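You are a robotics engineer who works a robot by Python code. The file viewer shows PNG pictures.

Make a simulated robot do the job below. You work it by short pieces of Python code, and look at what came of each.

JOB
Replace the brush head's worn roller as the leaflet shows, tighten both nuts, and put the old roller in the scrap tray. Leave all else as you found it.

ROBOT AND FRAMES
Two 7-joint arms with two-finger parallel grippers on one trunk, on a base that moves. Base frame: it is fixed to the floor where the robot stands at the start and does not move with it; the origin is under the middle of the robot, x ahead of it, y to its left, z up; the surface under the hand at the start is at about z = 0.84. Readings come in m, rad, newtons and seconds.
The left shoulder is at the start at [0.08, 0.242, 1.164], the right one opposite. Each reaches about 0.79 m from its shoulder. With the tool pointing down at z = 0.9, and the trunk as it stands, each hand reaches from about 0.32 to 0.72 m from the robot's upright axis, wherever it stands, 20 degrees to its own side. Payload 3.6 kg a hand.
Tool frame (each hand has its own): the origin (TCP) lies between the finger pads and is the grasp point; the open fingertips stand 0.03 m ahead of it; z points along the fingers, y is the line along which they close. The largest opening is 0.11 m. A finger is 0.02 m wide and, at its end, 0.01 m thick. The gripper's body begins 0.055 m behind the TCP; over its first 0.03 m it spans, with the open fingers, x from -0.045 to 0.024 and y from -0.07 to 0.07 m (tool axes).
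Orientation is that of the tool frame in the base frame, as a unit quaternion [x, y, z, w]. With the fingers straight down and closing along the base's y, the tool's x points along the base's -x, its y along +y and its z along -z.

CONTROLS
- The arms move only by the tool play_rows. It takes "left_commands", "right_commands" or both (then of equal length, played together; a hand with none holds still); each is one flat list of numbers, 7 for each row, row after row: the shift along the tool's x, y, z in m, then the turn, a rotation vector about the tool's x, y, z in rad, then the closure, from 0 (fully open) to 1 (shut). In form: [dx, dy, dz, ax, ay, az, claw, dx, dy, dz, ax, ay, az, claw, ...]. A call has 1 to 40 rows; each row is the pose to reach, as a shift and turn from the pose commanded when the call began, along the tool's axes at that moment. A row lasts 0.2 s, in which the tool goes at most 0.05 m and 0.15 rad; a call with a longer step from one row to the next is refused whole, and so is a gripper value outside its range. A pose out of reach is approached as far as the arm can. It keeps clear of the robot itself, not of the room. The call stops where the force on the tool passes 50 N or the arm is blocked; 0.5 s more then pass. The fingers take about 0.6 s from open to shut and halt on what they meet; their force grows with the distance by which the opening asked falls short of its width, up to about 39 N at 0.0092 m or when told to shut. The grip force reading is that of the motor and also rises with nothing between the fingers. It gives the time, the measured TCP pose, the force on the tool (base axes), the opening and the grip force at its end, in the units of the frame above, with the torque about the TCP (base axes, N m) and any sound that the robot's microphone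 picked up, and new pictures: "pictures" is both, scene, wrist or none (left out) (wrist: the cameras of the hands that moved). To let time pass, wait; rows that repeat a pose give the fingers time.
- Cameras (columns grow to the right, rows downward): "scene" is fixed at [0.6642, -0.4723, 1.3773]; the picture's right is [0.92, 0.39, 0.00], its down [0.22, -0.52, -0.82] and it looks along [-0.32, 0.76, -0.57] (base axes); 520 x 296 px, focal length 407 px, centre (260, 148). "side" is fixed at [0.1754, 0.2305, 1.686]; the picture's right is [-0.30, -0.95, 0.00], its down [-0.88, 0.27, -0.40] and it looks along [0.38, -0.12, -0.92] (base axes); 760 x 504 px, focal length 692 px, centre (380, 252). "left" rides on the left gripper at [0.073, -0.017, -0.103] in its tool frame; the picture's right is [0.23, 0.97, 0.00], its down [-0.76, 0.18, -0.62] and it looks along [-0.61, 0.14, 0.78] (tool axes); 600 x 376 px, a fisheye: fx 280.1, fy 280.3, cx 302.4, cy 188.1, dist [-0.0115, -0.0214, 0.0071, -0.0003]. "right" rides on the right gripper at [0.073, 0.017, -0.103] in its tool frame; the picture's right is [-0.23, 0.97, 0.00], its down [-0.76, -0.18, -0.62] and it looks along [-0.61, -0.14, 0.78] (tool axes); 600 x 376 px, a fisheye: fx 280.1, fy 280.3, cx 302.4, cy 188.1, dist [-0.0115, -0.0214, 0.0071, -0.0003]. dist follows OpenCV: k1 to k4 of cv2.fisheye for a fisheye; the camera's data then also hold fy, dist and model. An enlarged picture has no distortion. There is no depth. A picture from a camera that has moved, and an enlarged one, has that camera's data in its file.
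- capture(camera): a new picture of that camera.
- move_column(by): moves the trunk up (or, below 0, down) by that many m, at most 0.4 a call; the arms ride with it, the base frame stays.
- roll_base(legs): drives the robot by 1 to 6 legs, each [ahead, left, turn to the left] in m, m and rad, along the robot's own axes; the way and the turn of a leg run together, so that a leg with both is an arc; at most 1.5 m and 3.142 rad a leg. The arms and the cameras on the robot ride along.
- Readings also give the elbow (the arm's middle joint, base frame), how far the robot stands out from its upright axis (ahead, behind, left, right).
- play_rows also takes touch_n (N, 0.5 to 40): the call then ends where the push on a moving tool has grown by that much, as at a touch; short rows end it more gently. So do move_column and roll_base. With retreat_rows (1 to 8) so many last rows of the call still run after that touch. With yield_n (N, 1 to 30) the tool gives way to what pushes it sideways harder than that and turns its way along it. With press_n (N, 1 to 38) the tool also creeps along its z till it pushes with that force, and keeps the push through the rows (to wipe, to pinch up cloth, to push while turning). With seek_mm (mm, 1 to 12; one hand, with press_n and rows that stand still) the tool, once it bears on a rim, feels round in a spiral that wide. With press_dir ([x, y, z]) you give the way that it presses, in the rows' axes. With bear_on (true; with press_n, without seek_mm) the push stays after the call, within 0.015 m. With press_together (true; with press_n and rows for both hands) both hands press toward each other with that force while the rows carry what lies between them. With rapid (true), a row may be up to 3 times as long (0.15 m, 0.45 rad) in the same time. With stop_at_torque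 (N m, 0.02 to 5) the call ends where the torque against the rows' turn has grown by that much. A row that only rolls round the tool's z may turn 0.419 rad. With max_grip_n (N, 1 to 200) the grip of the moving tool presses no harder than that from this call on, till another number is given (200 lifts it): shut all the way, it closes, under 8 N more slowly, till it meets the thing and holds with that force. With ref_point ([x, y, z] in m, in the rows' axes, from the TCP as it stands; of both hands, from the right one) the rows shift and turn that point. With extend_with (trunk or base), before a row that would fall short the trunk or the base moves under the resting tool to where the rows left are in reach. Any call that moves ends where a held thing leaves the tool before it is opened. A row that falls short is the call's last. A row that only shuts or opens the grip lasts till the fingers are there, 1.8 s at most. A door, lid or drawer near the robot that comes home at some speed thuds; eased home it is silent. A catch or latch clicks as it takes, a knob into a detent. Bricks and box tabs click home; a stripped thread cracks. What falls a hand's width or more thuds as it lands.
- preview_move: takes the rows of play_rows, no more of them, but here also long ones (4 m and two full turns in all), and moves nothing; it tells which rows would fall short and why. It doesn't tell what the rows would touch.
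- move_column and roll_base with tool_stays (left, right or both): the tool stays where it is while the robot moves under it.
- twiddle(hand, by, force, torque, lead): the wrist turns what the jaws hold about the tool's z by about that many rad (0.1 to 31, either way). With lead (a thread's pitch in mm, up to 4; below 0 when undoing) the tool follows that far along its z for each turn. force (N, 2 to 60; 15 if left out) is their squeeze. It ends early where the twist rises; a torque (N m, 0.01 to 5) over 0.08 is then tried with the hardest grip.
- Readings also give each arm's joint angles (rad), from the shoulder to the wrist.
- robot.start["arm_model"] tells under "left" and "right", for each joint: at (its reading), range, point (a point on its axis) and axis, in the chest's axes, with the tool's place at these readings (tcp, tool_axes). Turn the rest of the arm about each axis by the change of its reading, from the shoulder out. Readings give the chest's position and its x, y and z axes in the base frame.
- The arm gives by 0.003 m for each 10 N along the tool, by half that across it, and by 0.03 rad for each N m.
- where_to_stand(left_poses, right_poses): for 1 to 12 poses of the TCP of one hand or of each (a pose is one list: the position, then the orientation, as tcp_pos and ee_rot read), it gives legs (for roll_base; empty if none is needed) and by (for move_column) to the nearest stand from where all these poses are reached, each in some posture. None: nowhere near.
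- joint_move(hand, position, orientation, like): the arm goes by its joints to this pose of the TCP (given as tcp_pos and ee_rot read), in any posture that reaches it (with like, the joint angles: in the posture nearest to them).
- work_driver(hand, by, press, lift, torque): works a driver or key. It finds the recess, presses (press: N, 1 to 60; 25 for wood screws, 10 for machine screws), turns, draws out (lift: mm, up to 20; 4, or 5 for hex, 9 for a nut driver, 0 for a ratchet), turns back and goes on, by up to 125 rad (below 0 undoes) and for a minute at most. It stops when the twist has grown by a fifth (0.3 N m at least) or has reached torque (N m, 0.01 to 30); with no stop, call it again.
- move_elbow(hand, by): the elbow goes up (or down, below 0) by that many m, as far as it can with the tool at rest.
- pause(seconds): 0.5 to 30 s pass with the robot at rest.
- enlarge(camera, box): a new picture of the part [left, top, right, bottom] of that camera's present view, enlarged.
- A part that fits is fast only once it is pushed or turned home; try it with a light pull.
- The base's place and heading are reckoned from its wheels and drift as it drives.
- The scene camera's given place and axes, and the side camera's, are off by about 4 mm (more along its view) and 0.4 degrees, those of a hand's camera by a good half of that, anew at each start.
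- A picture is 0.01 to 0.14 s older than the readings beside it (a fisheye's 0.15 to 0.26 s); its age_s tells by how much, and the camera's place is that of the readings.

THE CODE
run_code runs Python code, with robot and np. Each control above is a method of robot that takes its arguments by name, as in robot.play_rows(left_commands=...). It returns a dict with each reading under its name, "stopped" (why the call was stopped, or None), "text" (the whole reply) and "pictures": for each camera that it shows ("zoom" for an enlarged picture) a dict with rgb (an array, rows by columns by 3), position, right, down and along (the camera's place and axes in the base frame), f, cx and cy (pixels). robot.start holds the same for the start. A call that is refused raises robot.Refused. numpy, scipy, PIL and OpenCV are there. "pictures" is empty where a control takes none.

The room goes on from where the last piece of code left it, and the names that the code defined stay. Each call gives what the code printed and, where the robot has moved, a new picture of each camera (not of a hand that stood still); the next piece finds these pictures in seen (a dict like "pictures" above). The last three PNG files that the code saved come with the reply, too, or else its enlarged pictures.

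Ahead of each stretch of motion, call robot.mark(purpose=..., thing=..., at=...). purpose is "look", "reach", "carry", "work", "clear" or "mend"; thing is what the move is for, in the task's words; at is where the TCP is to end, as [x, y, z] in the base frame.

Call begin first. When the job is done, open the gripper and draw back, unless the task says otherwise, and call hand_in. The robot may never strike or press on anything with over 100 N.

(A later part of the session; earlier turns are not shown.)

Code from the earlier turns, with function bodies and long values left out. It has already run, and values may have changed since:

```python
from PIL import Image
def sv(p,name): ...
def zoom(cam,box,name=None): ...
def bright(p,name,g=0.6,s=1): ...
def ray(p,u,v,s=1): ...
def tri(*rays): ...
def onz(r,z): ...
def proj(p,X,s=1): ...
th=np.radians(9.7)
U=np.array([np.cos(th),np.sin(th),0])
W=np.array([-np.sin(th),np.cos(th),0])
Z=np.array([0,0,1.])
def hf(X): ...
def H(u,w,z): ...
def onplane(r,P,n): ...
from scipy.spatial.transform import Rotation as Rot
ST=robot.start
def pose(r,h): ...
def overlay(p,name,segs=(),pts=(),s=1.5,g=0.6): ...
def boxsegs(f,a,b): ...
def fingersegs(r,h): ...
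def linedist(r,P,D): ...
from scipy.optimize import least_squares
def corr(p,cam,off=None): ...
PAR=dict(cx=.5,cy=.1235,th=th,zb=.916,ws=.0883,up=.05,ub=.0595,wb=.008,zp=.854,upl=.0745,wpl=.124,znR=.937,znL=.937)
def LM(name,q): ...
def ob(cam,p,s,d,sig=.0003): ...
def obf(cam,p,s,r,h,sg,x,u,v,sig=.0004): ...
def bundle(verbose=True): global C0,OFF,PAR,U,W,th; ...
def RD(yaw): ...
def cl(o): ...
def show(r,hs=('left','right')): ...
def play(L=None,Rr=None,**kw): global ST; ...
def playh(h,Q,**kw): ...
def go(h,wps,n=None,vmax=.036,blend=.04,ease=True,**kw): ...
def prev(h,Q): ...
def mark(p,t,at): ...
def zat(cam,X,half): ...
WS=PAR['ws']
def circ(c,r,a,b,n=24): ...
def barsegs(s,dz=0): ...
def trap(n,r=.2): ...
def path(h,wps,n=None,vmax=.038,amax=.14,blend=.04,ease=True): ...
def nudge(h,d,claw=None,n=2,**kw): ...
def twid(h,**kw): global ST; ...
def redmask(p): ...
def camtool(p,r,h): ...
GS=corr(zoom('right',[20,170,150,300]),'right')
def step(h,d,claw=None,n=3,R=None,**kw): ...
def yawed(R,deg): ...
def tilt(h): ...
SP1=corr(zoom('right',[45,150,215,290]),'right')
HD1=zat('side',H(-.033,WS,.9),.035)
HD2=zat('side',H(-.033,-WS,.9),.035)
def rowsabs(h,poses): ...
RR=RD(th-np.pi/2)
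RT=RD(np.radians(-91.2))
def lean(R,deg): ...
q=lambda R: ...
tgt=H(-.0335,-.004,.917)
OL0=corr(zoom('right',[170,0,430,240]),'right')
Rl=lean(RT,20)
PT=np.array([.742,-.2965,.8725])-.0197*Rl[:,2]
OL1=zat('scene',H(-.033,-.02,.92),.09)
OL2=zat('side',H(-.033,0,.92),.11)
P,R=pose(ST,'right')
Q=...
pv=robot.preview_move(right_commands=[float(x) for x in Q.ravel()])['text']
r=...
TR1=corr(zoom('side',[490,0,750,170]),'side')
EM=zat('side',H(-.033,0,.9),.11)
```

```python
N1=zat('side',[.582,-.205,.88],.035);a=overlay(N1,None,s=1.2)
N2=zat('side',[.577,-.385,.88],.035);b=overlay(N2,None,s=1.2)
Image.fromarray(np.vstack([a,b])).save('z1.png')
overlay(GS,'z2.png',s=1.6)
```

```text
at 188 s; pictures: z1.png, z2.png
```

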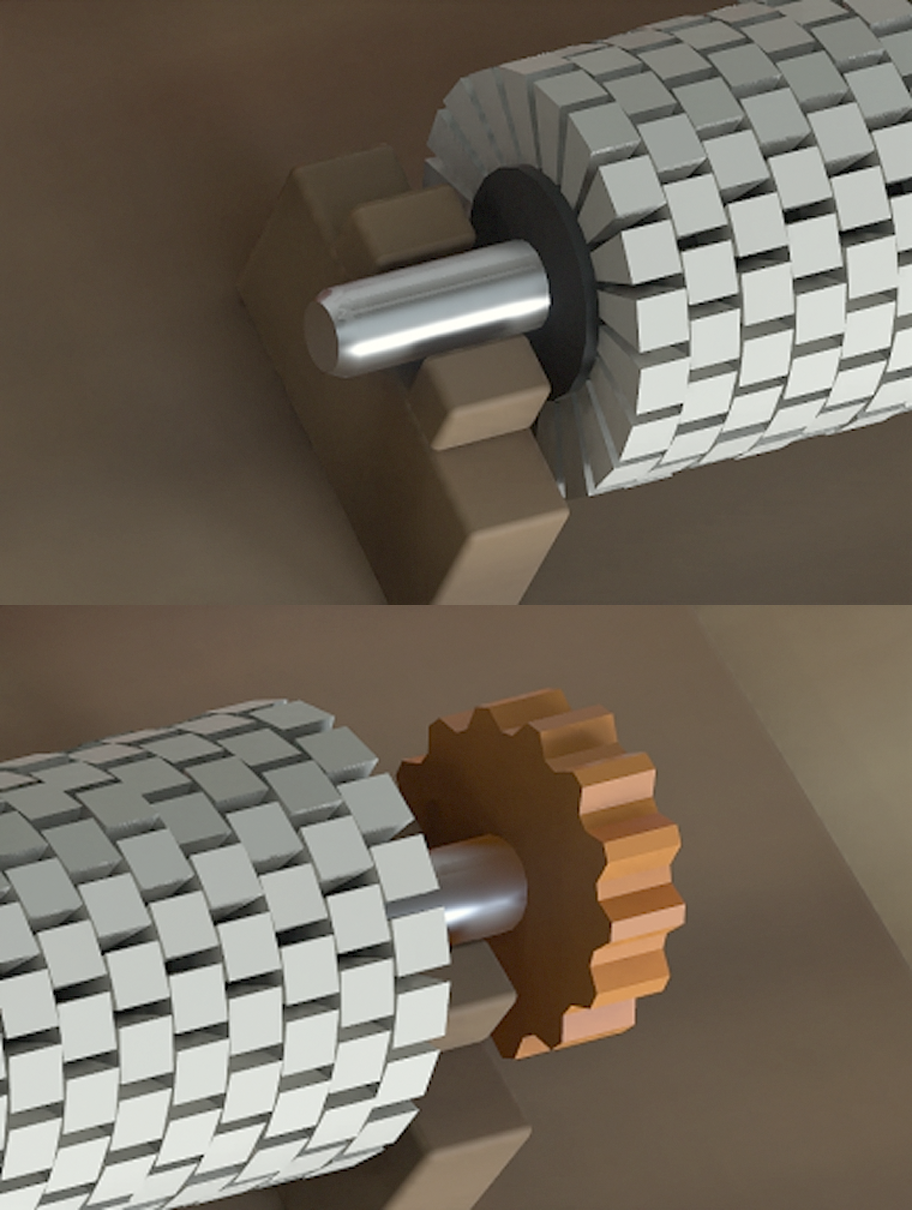

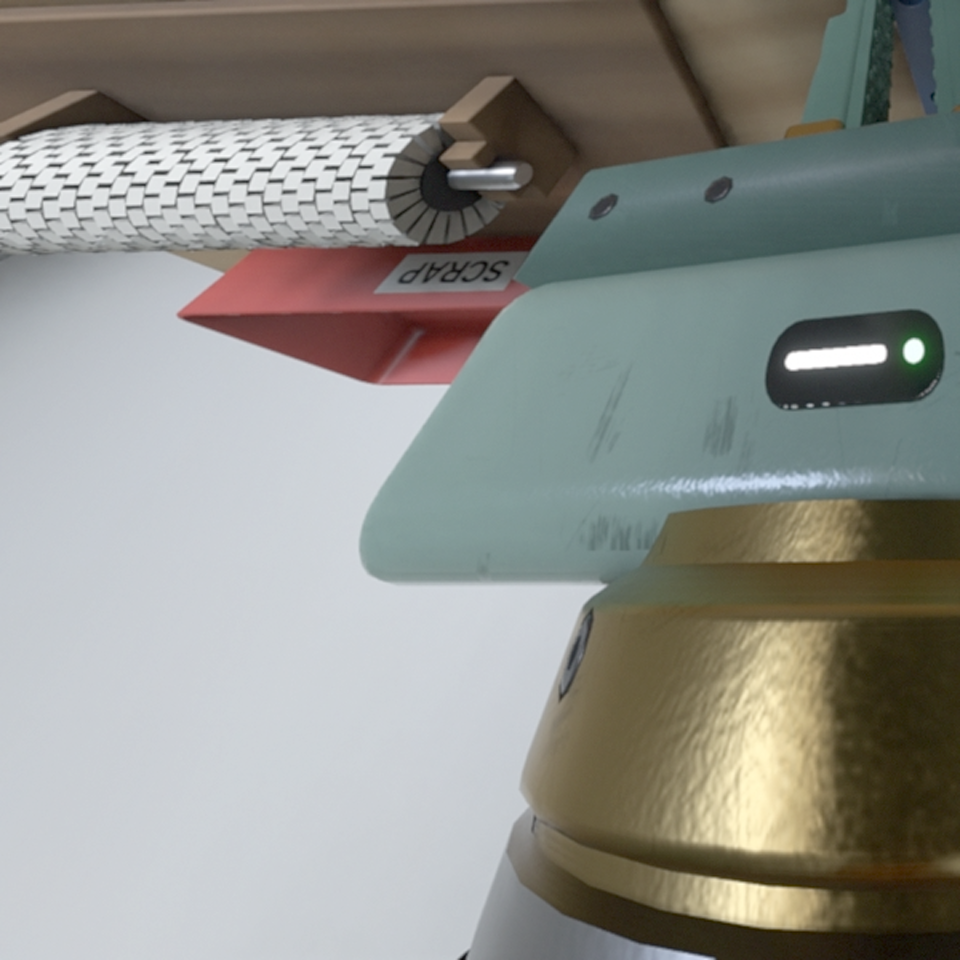

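```python
Xe,e=tri(ray(N1,320,337,1.2),ray(GS,523,175,1.6),ray(SP1,1007,458,1.9));print(Xe,e)
Xg=onz(ray(N2,500,881-605,1.2),Xe[2]);print(Xg,np.linalg.norm(Xe-Xg))
ax=(Xe-Xg)/np.linalg.norm(Xe-Xg);ys=np.arctan2(-ax[0],ax[1]);print(np.degrees(ys))
# the same marks on the worn roller as it lay in the head
oe=hf(onz(ray(HD1,360,367,1.2),.8963));og=hf(onz(ray(HD2,546,880-605,1.2),.8963));print(oe,og,np.linalg.norm(oe-og))
SG=(Xe+Xg)/2+ax*(-.005-(oe[1]+og[1])/2)+.0185*Z;print(SG)
RS=RD(ys-np.pi/2)
P,R=pose(ST,'right')
mark('clear','worn roller',P-.07*R[:,2])
playh('right',np.array([[0,0,0,0,0,0,cl(.050)],[0,0,0,0,0,0,cl(.057)]]))
mark('reach','new roller',SG)
Q=path('right',[(P-.075*R[:,2],None,None),(SG+np.array([.0,0,.095]),RS,cl(.064)),(SG,None,None)],vmax=.028,blend=.035)
pv=robot.preview_move(right_commands=[float(x) for x in Q.ravel()])['text'];print(pv,len(Q))
if pv.startswith('every row') and abs(SG[0]-.58)<.005 and abs(SG[1]+.295)<.006: r=playh('right',Q)
NW0=corr(zoom('right',[170,0,430,240]),'right');overlay(NW0,'z1.png',s=1.5)
NW1=zat('side',SG-.02*Z,.06);overlay(NW1,'z2.png',fingersegs(ST,'right'),s=1.4)
```

```text
[ 0.5835 -0.1904  0.8781] [0.0005 0.0003 0.0005]
[ 0.5793 -0.392   0.8781] 0.20171130494168682
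-1.1972453641119354
[-0.0339  0.1011  0.8963] [-0.0338 -0.0993  0.8963] 0.20034719404000606
[ 0.5812 -0.2971  0.8966]
t 189.2 stopped: None
  right [ 0.7346 -0.2973  0.8954] head [ 0.1601 -0.4576  0.8954] rot [ 17.34 -14.75 -99.94] F [-0.4, 0.2, -0.8] T [-0.02, -0.01, 0.04] open 0.0573 g 0.0 q [1.669, 0.297, -1.929, 0.459, -1.641, 1.175, -1.707]
  | left_mean force: [-0.19, -0.02, -0.31]
  | right_mean force: [0.16, 0.26, -0.19]
  | right joints allow a turn about the tool's z of: [4.712, -1.222]
every row is in reach 14
t 192.3 stopped: None
  right [ 0.5805 -0.2967  0.8962] head [ 0.0082 -0.4311  0.8962] rot [  -0.24   -0.28 -100.98] F [-0.2, 0.2, 0.4] T [0.01, -0.03, -0.01] open 0.0622 g 0.1 q [1.892, 0.681, -2.094, 1.33, -1.747, 1.414, -1.377]
  | right joints allow a turn about the tool's z of: [4.363, -1.571]
at 192 s; pictures: scene, right, side, z1.png, z2.png
```

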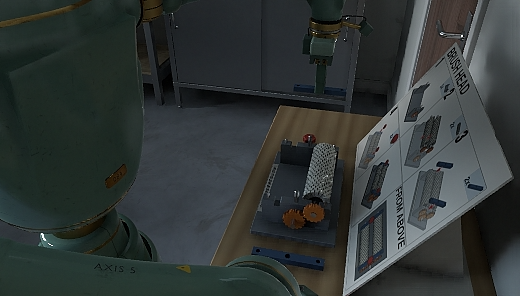

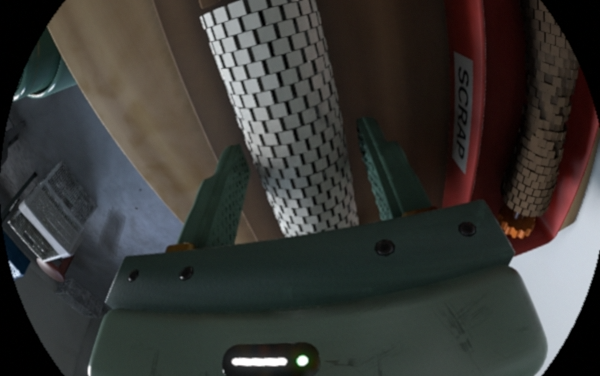

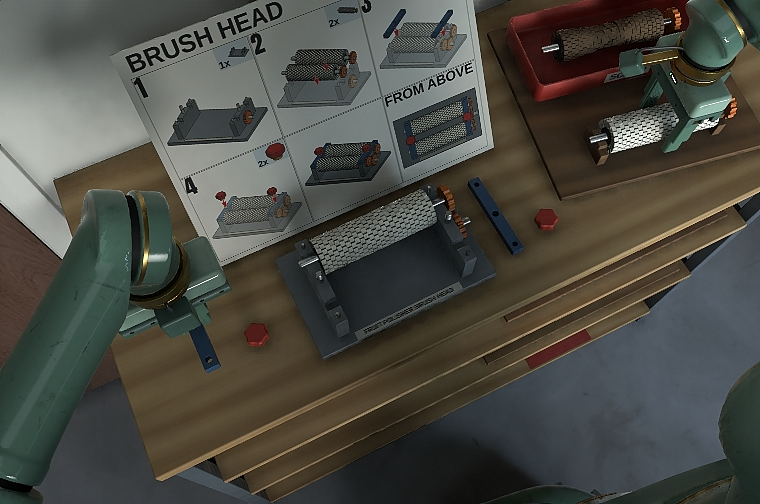

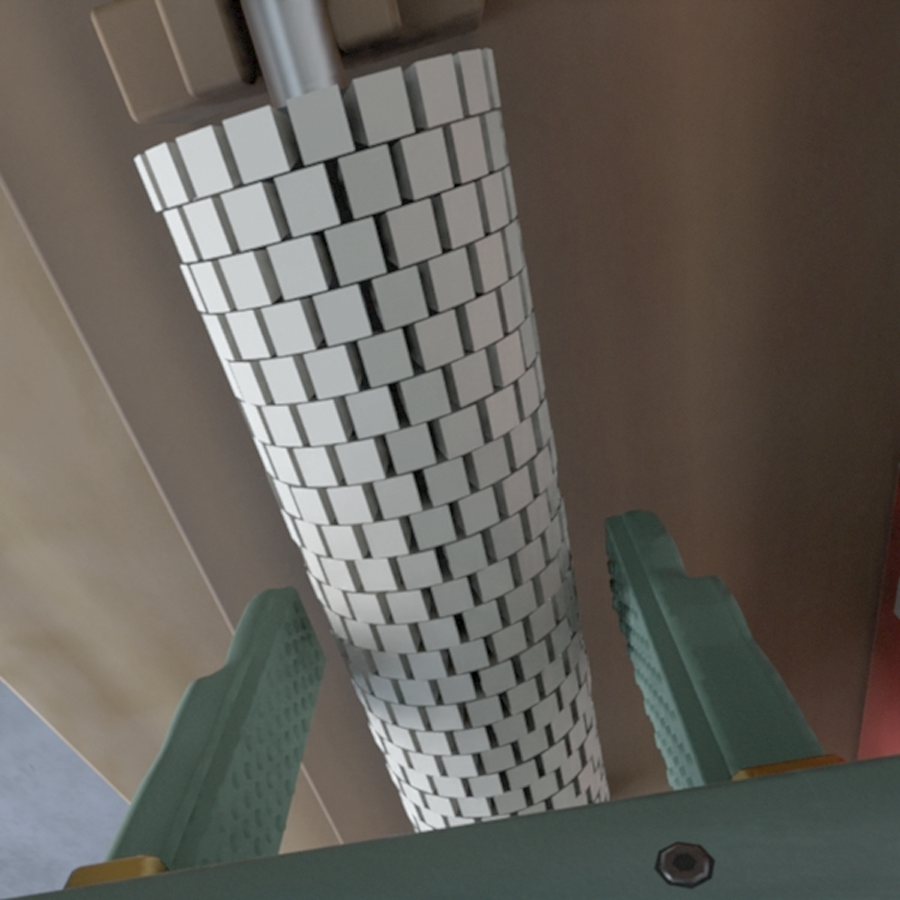

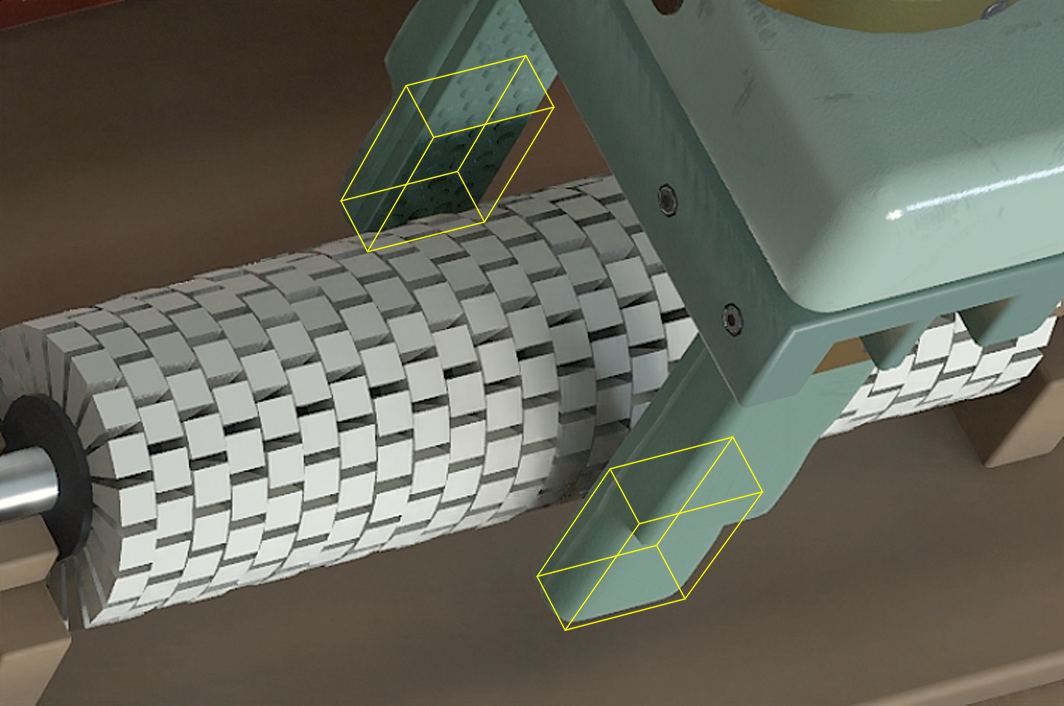

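```python
r=playh('right',np.array([[0,0,0,0,0,0,cl(.052)],[0,0,0,0,0,0,1.]]),max_grip_n=32)
ST_new_on=ST
P,R=pose(ST,'right')
tgt=H(-.033,-.004,.947)
mark('carry','new roller',H(-.033,-.004,.915))
Q=path('right',[(P+.09*Z,None,None),(H(-.033,-.004,1.0),RR,None),(tgt,None,None)],vmax=.033,blend=.035)
r=playh('right',Q);print(tilt('right'))
def rollsegs(u,dw,z):
    S=circ(H(u,-.1096+dw,z),.005,U,Z)+circ(H(u,.1011+dw,z),.004,U,Z)+circ(H(u,-.0993+dw,z),.005,U,Z)+circ(H(u,.0785+dw,z),.005,U,Z)
    return S
def rollpics(z):
    global K1,K2,K3,K4
    S=rollsegs(-.033,0,z)
    K1=zat('side',H(-.033,WS,z),.03);a=overlay(K1,None,S,s=1.2)
    K2=zat('side',H(-.033,-WS-.005,z),.03);b=overlay(K2,None,S,s=1.2)
    Image.fromarray(np.vstack([a,b])).save('z1.png')
    K3=zat('scene',H(-.025,-.1,z-.005),.035);overlay(K3,'z2.png',S,s=2.2)
    K4=zat('left',H(-.033,WS,z-.005),.03);overlay(K4,'z3.png',S,s=1.4)
rollpics(.9285)
```

```text
t 193.3 stopped: None
  right [ 0.5802 -0.2965  0.896 ] head [ 0.008  -0.4308  0.896 ] rot [   0.19   -0.64 -100.98] F [-0.4, -0.5, 0.1] T [-0.17, -0.01, -0.04] open 0.0469 g 31.9 q [1.892, 0.686, -2.093, 1.337, -1.752, 1.407, -1.368]
  | left_mean force: [-0.04, -0.1, -0.25]
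  | right_mean force: [0.27, 0.04, 0.23]
  | right joints allow a turn about the tool's z of: [4.363, -1.571]
t 198.0 stopped: None
  right [0.4693 0.1178 0.951 ] head [-0.0317 -0.0038  0.951 ] rot [ -0.41   0.35 -89.7 ] F [-0.4, 0.2, -3.2] T [-0.02, -0.05, 0.01] open 0.0469 g 31.9 q [1.929, -0.215, -1.904, 1.19, -1.698, 1.553, -0.874]
  | right joints allow a turn about the tool's z of: [3.84, -2.094]
('z.U,z.W deg', array([-0.48,  0.04]), 'yaw', np.float64(-89.7))
at 198 s; pictures: scene, right, side, z1.png, z2.png, z3.png
```

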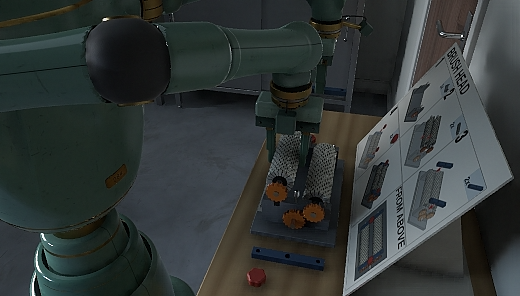

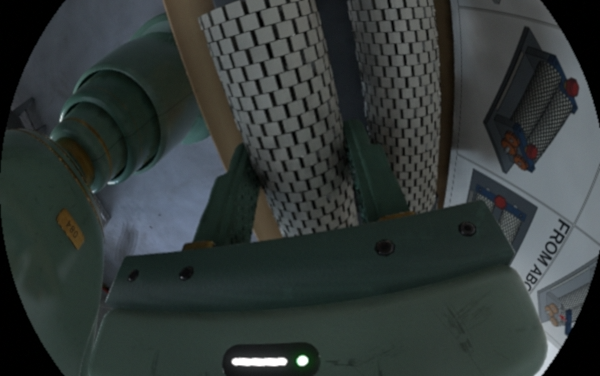

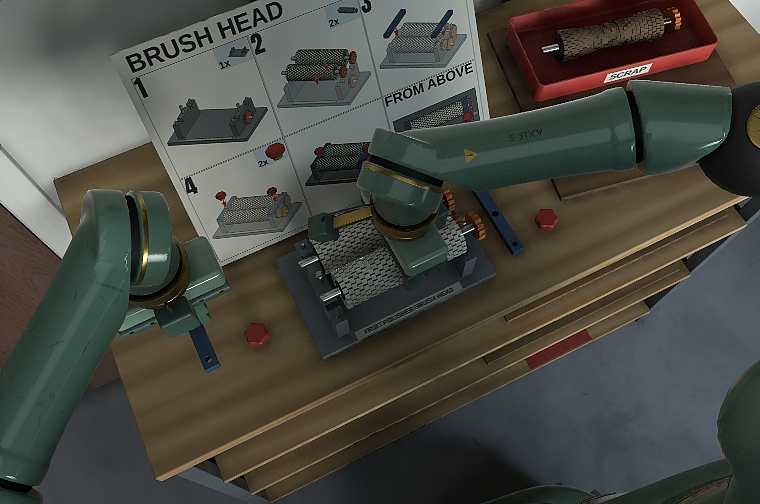

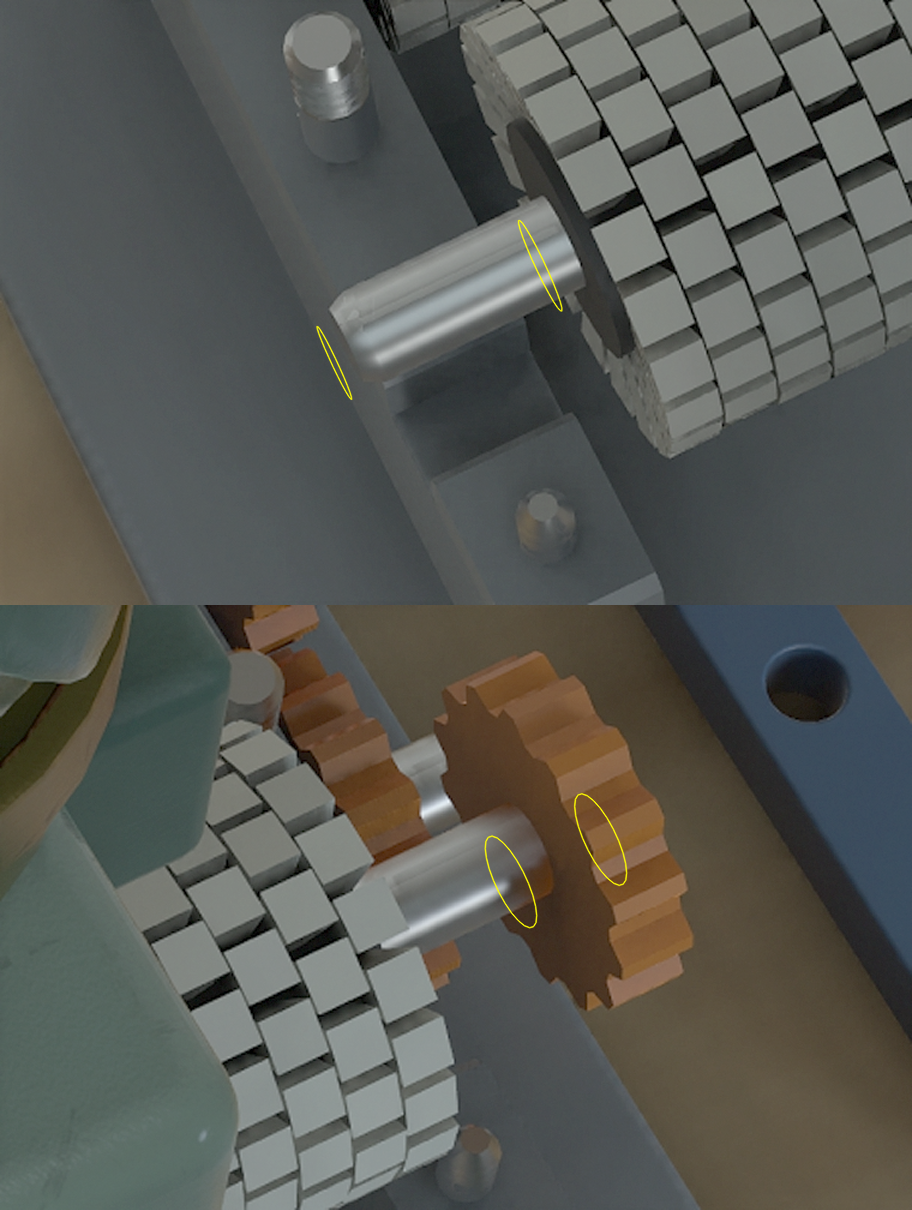

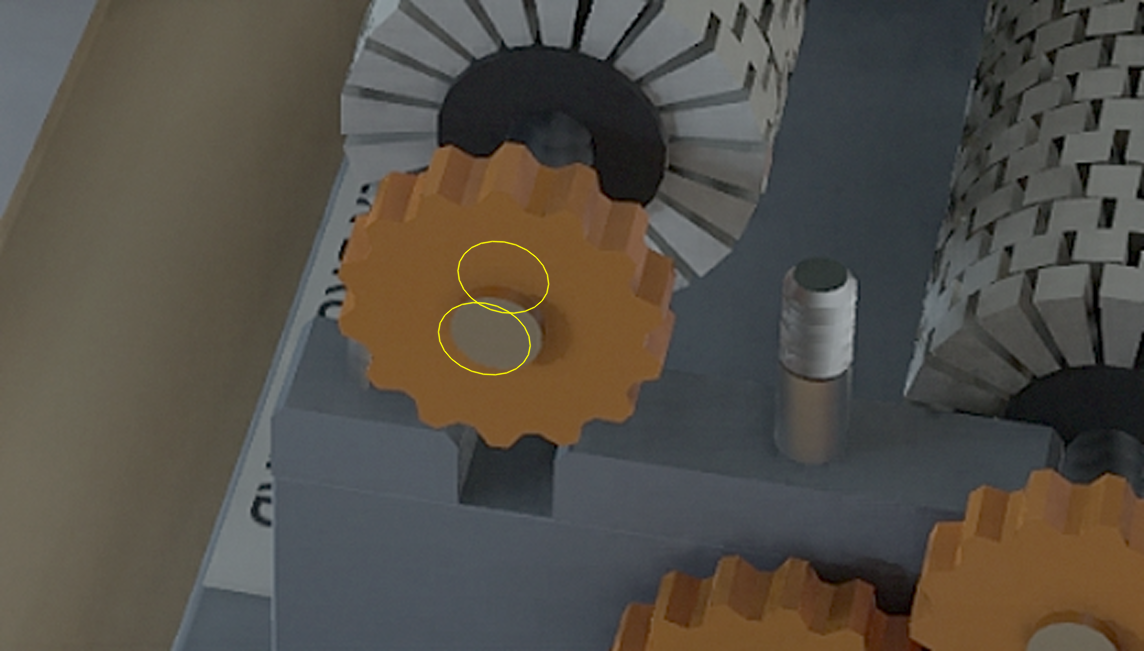

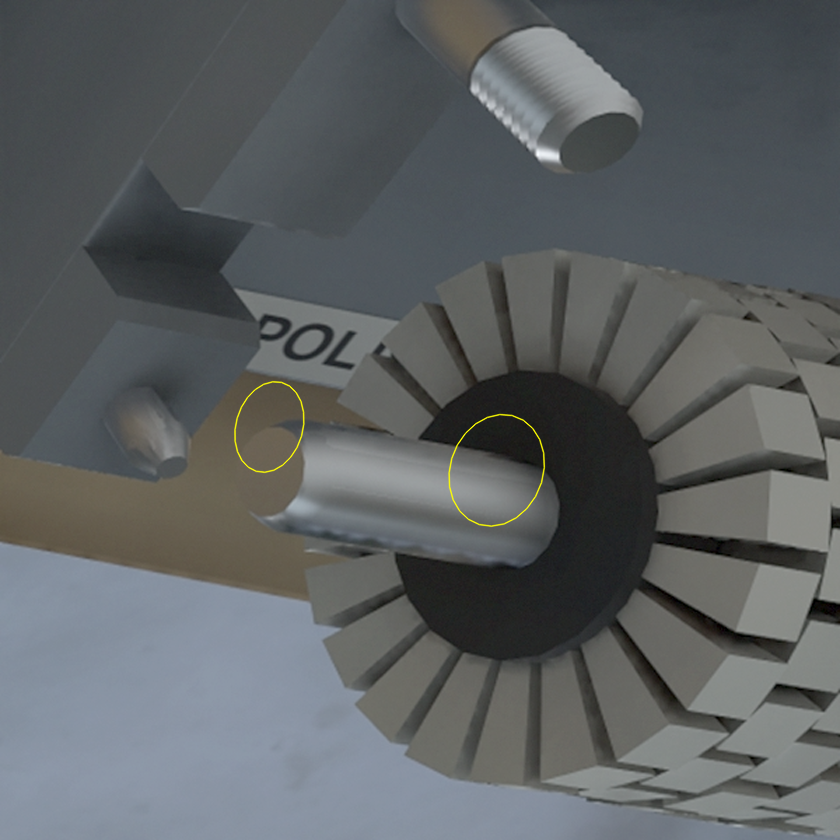

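```python
print('slot',[hf(onplane(ray(K3,*uv,2.2),H(0,-.0955,0),W)) for uv in [(458,503),(553,516)]])
print('pin top L',hf(tri(ray(K1,543,505,1.2),(H(-PAR['up'],WS,0),Z))[0]),'stud L',hf(onz(ray(K1,322,42,1.2),.926)))
def refit(p,s,marks):
    """shift the camera so that known marks fit"""
    def res(d):
        q=dict(p);q['position']=p['position']+d
        return np.r_[np.concatenate([proj(q,X,s)-np.array(uv) for X,uv in marks])/2,d/.001]
    d=least_squares(res,np.zeros(3),x_scale=.001).x;q=dict(p);q['position']=p['position']+d;print('cam shift',d*1000,res(d)[:-3]*2);return q
zpin=hf(tri(ray(K1,543,505,1.2),(H(-PAR['up'],WS,0),Z))[0])[2]
K4c=refit(K4,1.4,[(H(0,WS,.926),(599,141)),(H(-PAR['up'],WS,zpin),(172,466))])
def fitroll(obs):
    def res(x):
        R=[]
        for (p,u,v,s),w in obs:
            X=H(x[0]+x[3]*w,w+x[1],x[2]+x[4]*w);o,d=ray(p,u,v,s);R+=list((X-o)-((X-o)@d)*d)
        return np.array(R)*1000
    s=least_squares(res,[-.033,0,.92,0,0]);print('u,dw,z',s.x[:3],'du/dw,dz/dw deg',np.degrees(s.x[3:]),'res',np.abs(s.fun).max());return s.x
xr=fitroll([((K1,349,345,1.2),.1011),((K2,528,247,1.2),-.0993),((K3,496,334,2.2),-.1096),((K4c,270,471,1.4),.1011)])
```

```text
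slot [array([-0.0383, -0.0955,  0.8912]), array([-0.0274, -0.0955,  0.8915])]
pin top L [-0.0499  0.0876  0.9106] stud L [-0.0004  0.0876  0.926 ]
cam shift [ 2.3978 -1.3179  0.9329] [ 1.7234  0.7814 -1.2521 -1.2476]
u,dw,z [-0.0326 -0.002   0.9318] du/dw,dz/dw deg [-0.477   0.3203] res 0.27012379525767627
at 198 s; pictures: none, as the robot has not moved
```

```python
P,R=pose(ST,'right')
Rn=Rot.from_rotvec(Z*xr[3]-U*xr[4]).as_matrix()@R
rv=Rot.from_matrix(R.T@Rn).as_rotvec();dh=((-.0329-xr[0])*U-xr[1]*W)
Q=np.array([np.r_[(dh*a-Z*b)@R,rv*a,1.] for a,b in [(.6,.002),(1,.006),(1,.011),(1,.016),(1,.020),(1,.023)]])
r=playh('right',Q,touch_n=4);print(tilt('right'))
rollpics(.9088)
```

```text
t 199.5 stopped: None
  right [0.4665 0.119  0.9265] head [-0.0342 -0.0021  0.9265] rot [ -0.42   0.48 -90.35] F [-1.1, 0.5, -2.4] T [-0.01, 0.01, 0.02] open 0.0469 g 31.6 q [1.881, -0.225, -1.927, 1.18, -1.716, 1.515, -0.843]
  | right joints allow a turn about the tool's z of: [3.84, -2.094]
('z.U,z.W deg', array([-0.56,  0.13]), 'yaw', np.float64(-90.35))
at 200 s; pictures: scene, right, side, z1.png, z2.png, z3.png
```

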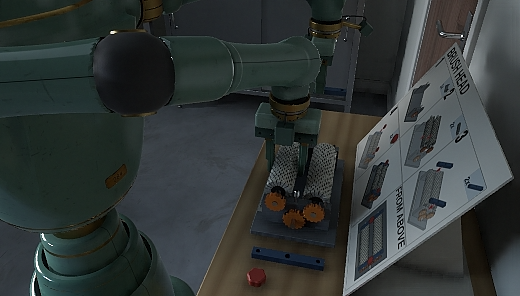

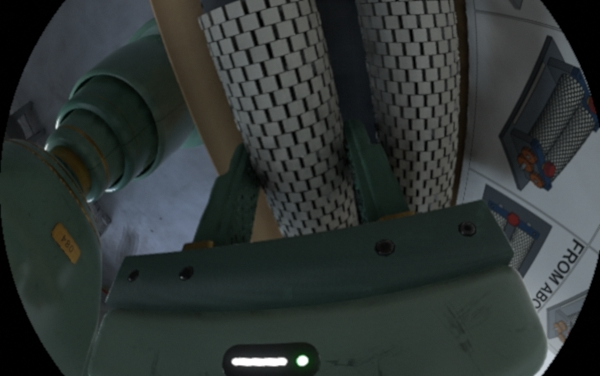

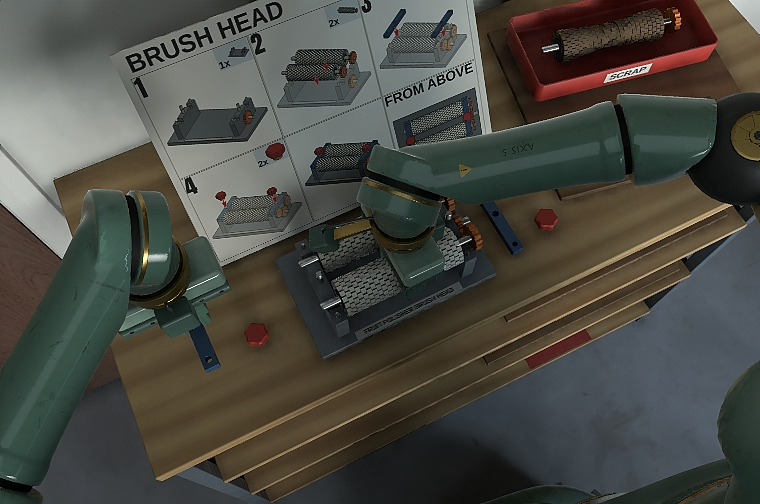

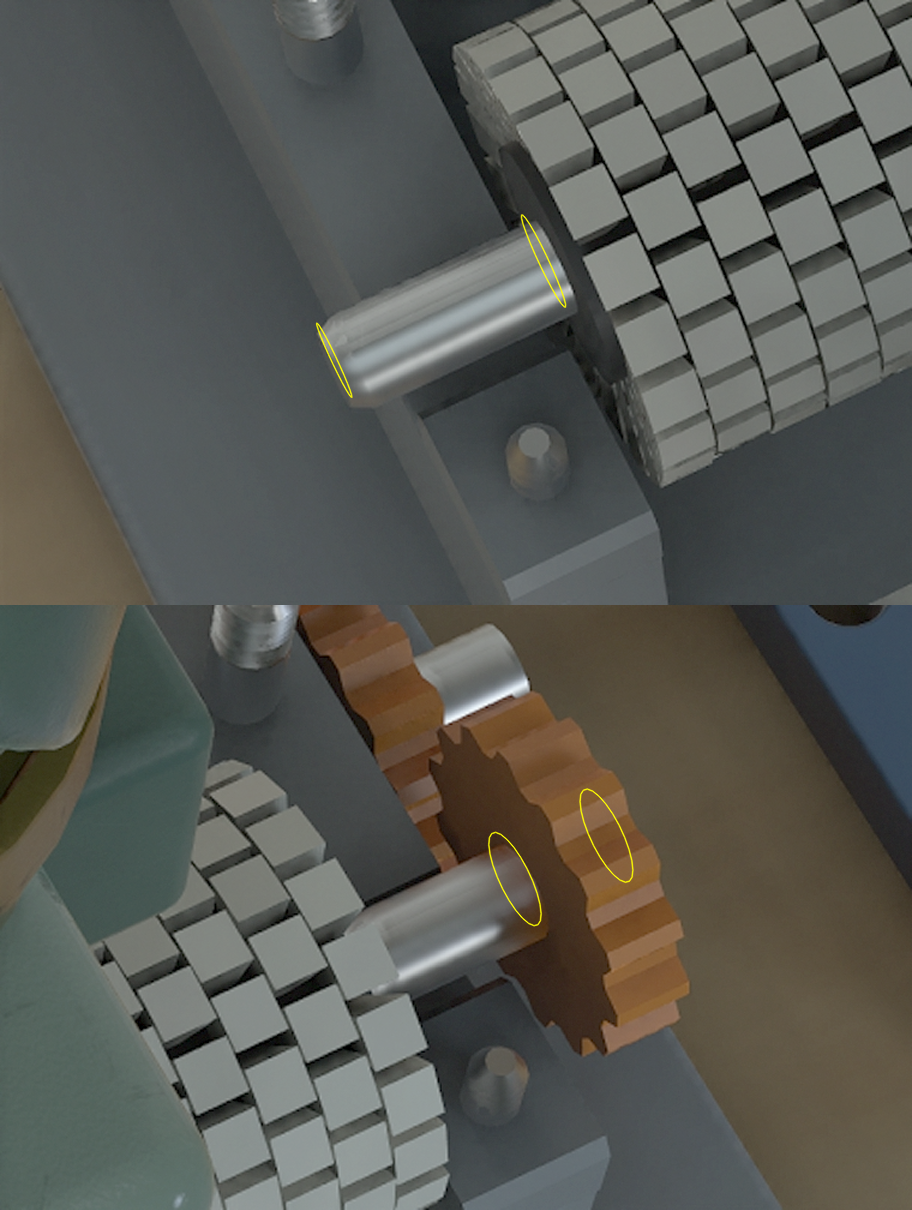

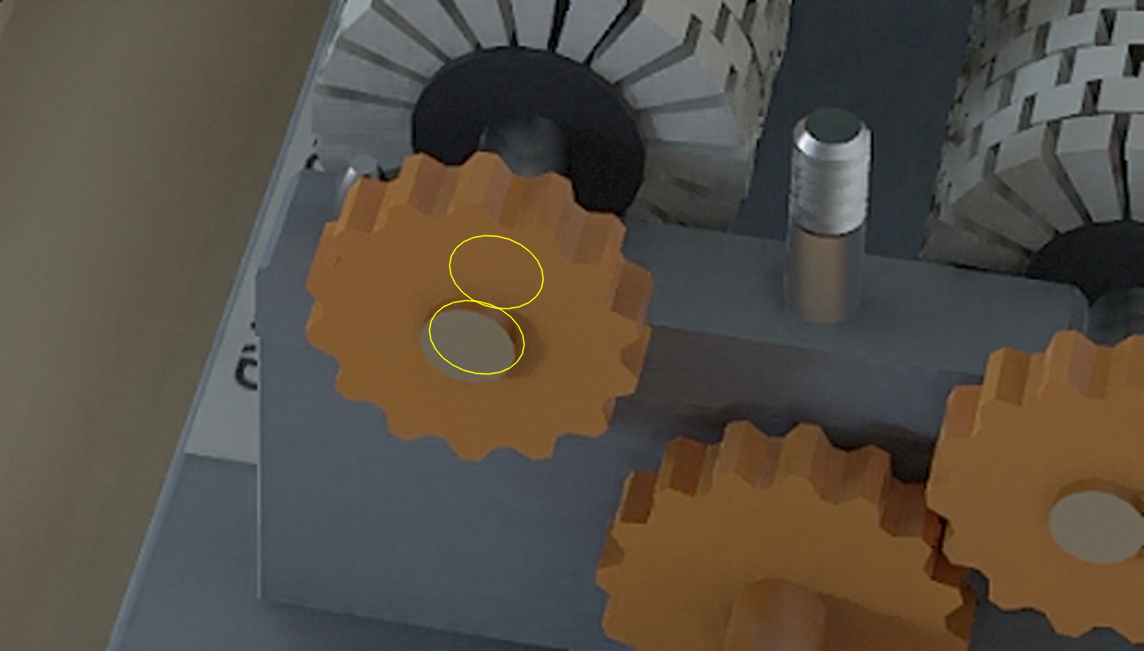

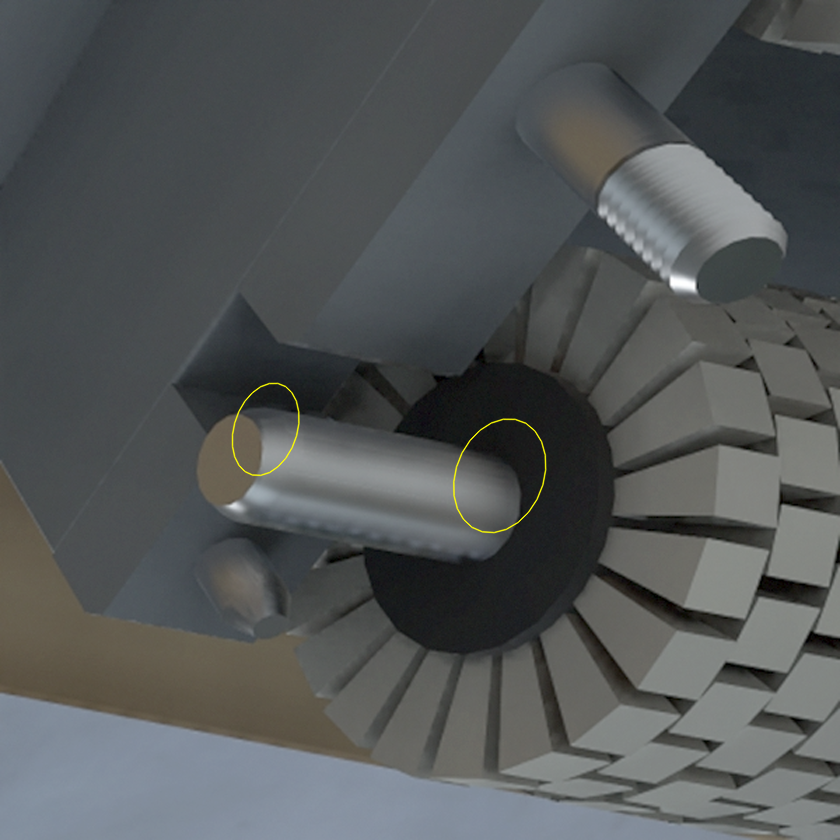

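```python
P,R=pose(ST,'right')
Q=np.array([np.r_[(.0007*U*min(1,b/.003)-Z*b)@R,0,0,0,1.] for b in np.r_[.003,.005,.007,.009,.011,.012,.013,.014,.015]])
r=playh('right',Q,touch_n=7);print(tilt('right'))
rollpics(.8963)
```

```text
t 202.1 stopped: stopped in row 9 (right hand): the force on the tool changed by as much as was asked; the commanded pose now lies on the row's line, as far along as the tool got
  right [0.4679 0.1189 0.9148] head [-0.0329 -0.0024  0.9148] rot [ -0.53   0.21 -90.11] F [-1.4, -0.4, -0.7] T [-0.11, 0.01, 0.02] open 0.0469 g 31.6 q [1.857, -0.237, -1.943, 1.159, -1.724, 1.503, -0.845]
  | right joints allow a turn about the tool's z of: [3.84, -2.094]
  | stopped in row 9 (right hand): the force on the tool changed by as much as was asked; the commanded pose now lies on the row's line, as far along as the tool got
('z.U,z.W deg', array([-0.5 , -0.12]), 'yaw', np.float64(-90.11))
at 202 s; pictures: scene, right, side, z1.png, z2.png, z3.png
```

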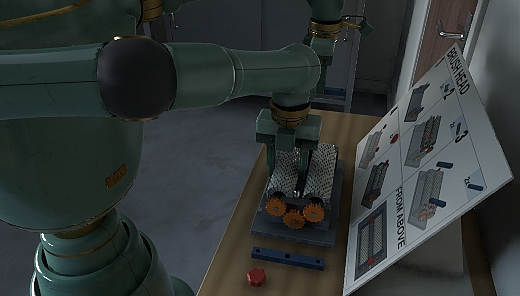

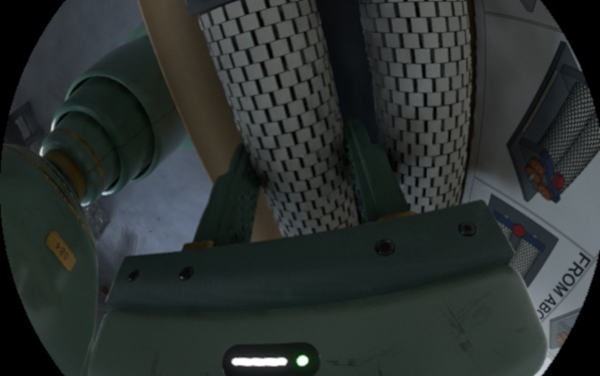

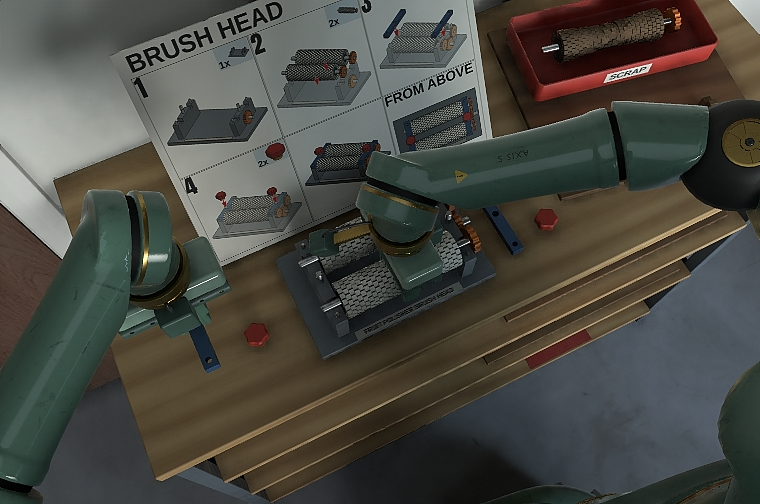

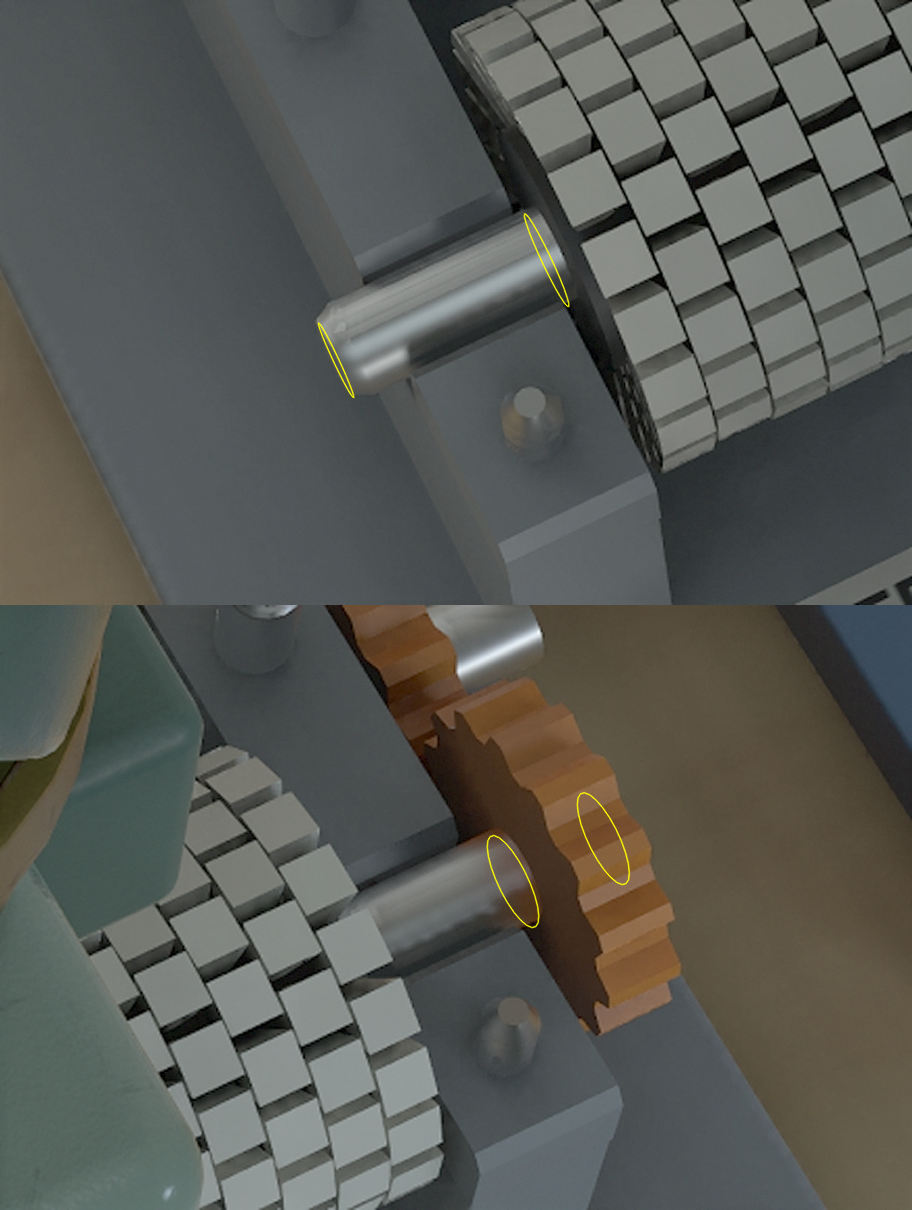

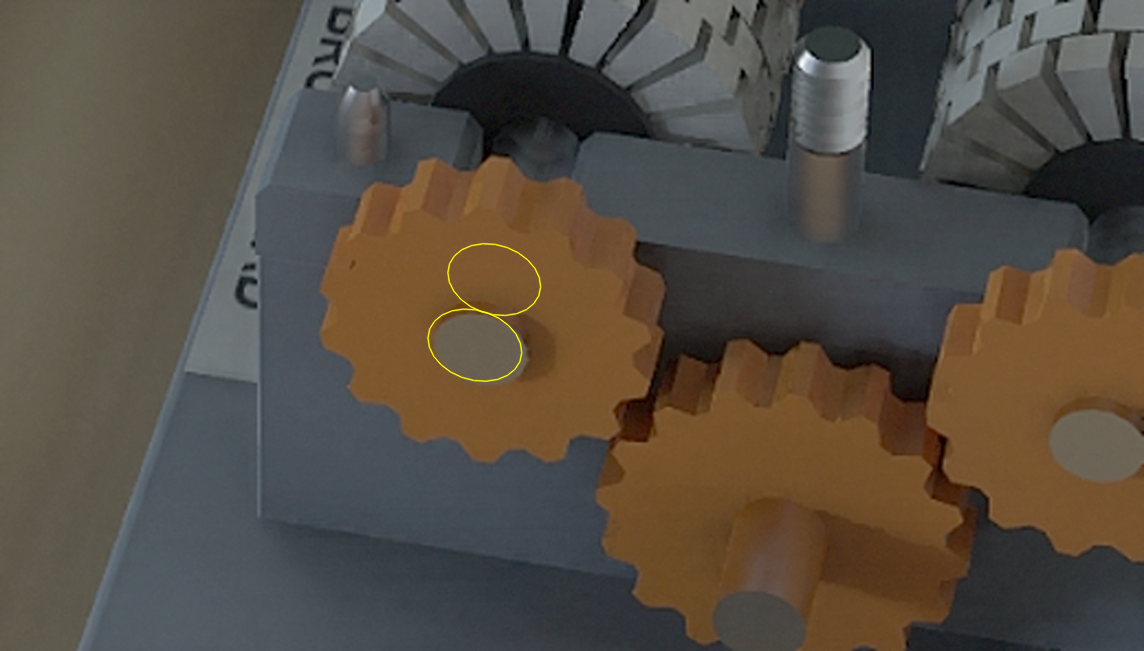

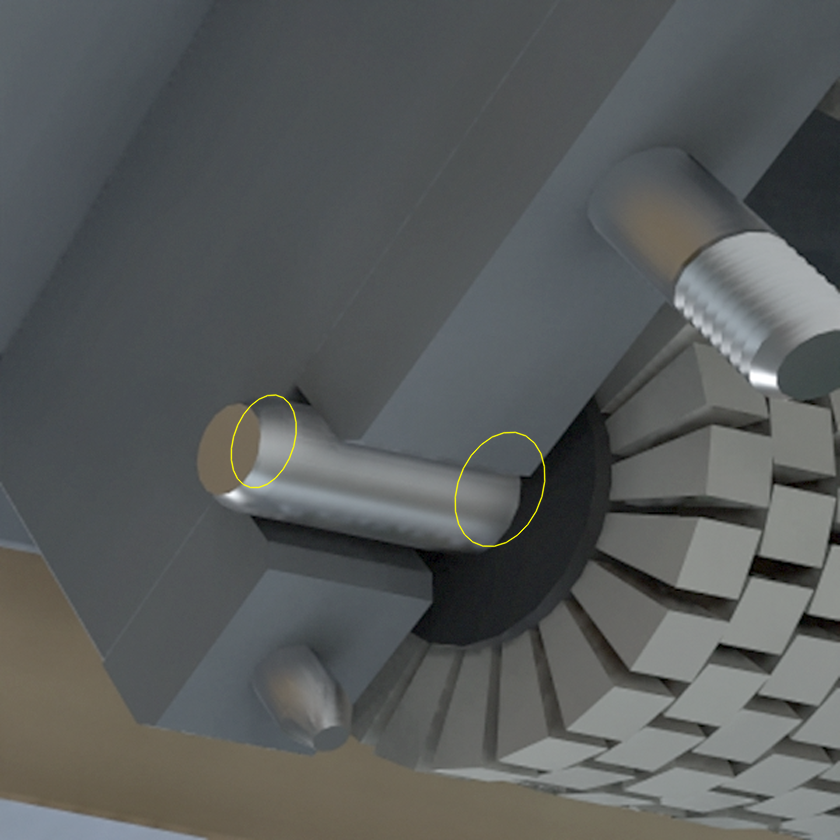

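```python
BT=zat('scene',H(0,-.168,.85),.045)
def barsegs2(u,w,ztop,yaw=0):
    q=PAR;f=lambda a,b,c:H(u+a-yaw*b,w+b+yaw*a,c)
    S=boxsegs(f,(-q['ub'],-q['wb'],ztop-.012),(q['ub'],q['wb'],ztop))
    for k in(-1,1): S+=circ(f(k*q['up'],0,ztop),.004,U,W)
    return S
overlay(BT,'z1.png',barsegs2(0,-.168,.8535),s=2.3)
for z in (.852,.8535): print([hf(onz(ray(EM,*uv,1.4),z)) for uv in [(841,4),(913,118),(989,236)]])
```

```text
[array([ 0.0509, -0.1668,  0.852 ]), array([ 0.001 , -0.1664,  0.852 ]), array([-0.0489, -0.1665,  0.852 ])]
[array([ 0.0503, -0.1662,  0.8535]), array([ 0.0005, -0.1659,  0.8535]), array([-0.0494, -0.1659,  0.8535])]
at 202 s; pictures: z1.png
```

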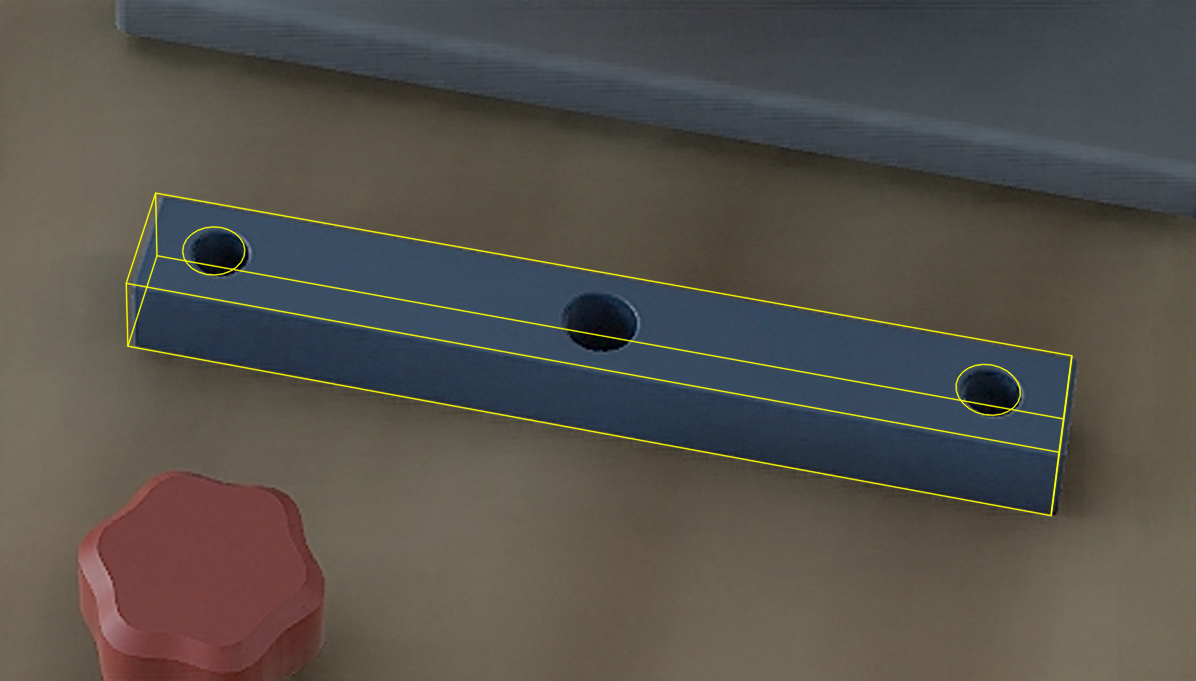

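```python
P,R=pose(ST,'right')
mark('clear','new roller',P+.06*Z)
playh('right',np.array([[0,0,0,0,0,0,cl(.050)],[0,0,0,0,0,0,cl(.055)]]))
tgt=H(.0006,-.1665,.878)
mark('reach','right bar',tgt-.003*Z)
P,R=pose(ST,'right')
Q=path('right',[(P+.07*Z,None,None),(H(.0006,-.1665,.985),RD(th),cl(.028)),(tgt,None,None)],vmax=.027,blend=.03)
r=playh('right',Q);print(tilt('right'))
S=barsegs2(.0008,-.1665,.852)+fingersegs(ST,'right')
BT=zat('scene',H(0,-.168,.86),.045);overlay(BT,'z1.png',S,s=2.3)
BT2=corr(zoom('right',[215,20,385,240]),'right');overlay(BT2,'z2.png',s=1.6)
HD5=corr(zoom('side',[275,175,500,365]),'side');overlay(HD5,'z3.png',rollsegs(-.033,0,.8963),s=1.5)
```

```text
t 203.1 stopped: None
  right [0.4682 0.1189 0.9146] head [-0.0326 -0.0025  0.9146] rot [ -0.25  -0.02 -90.27] F [0.7, -0.2, -0.6] T [0.04, 0.01, 0.0] open 0.0549 g 0.0 q [1.859, -0.234, -1.943, 1.168, -1.73, 1.494, -0.836]
  | left_mean force: [0.08, 0.28, -0.87]
  | right_mean force: [-0.84, -0.73, 0.29]
  | right joints allow a turn about the tool's z of: [3.84, -2.094]
t 207.6 stopped: None
  right [ 0.528  -0.0369  0.8787] head [ 0.0002 -0.1661  0.8787] rot [ 0.09  0.35 -0.04] F [0.0, -0.4, -0.7] T [-0.04, 0.02, 0.0] open 0.0289 g 0.1 q [1.845, 0.161, -2.049, 1.37, -1.735, 1.353, -2.555]
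  | right joints allow a turn about the tool's z of: [5.934, -0.349]
('z.U,z.W deg', array([-0.33,  0.14]), 'yaw', np.float64(-0.04))
at 208 s; pictures: scene, right, side, z1.png, z2.png, z3.png
```

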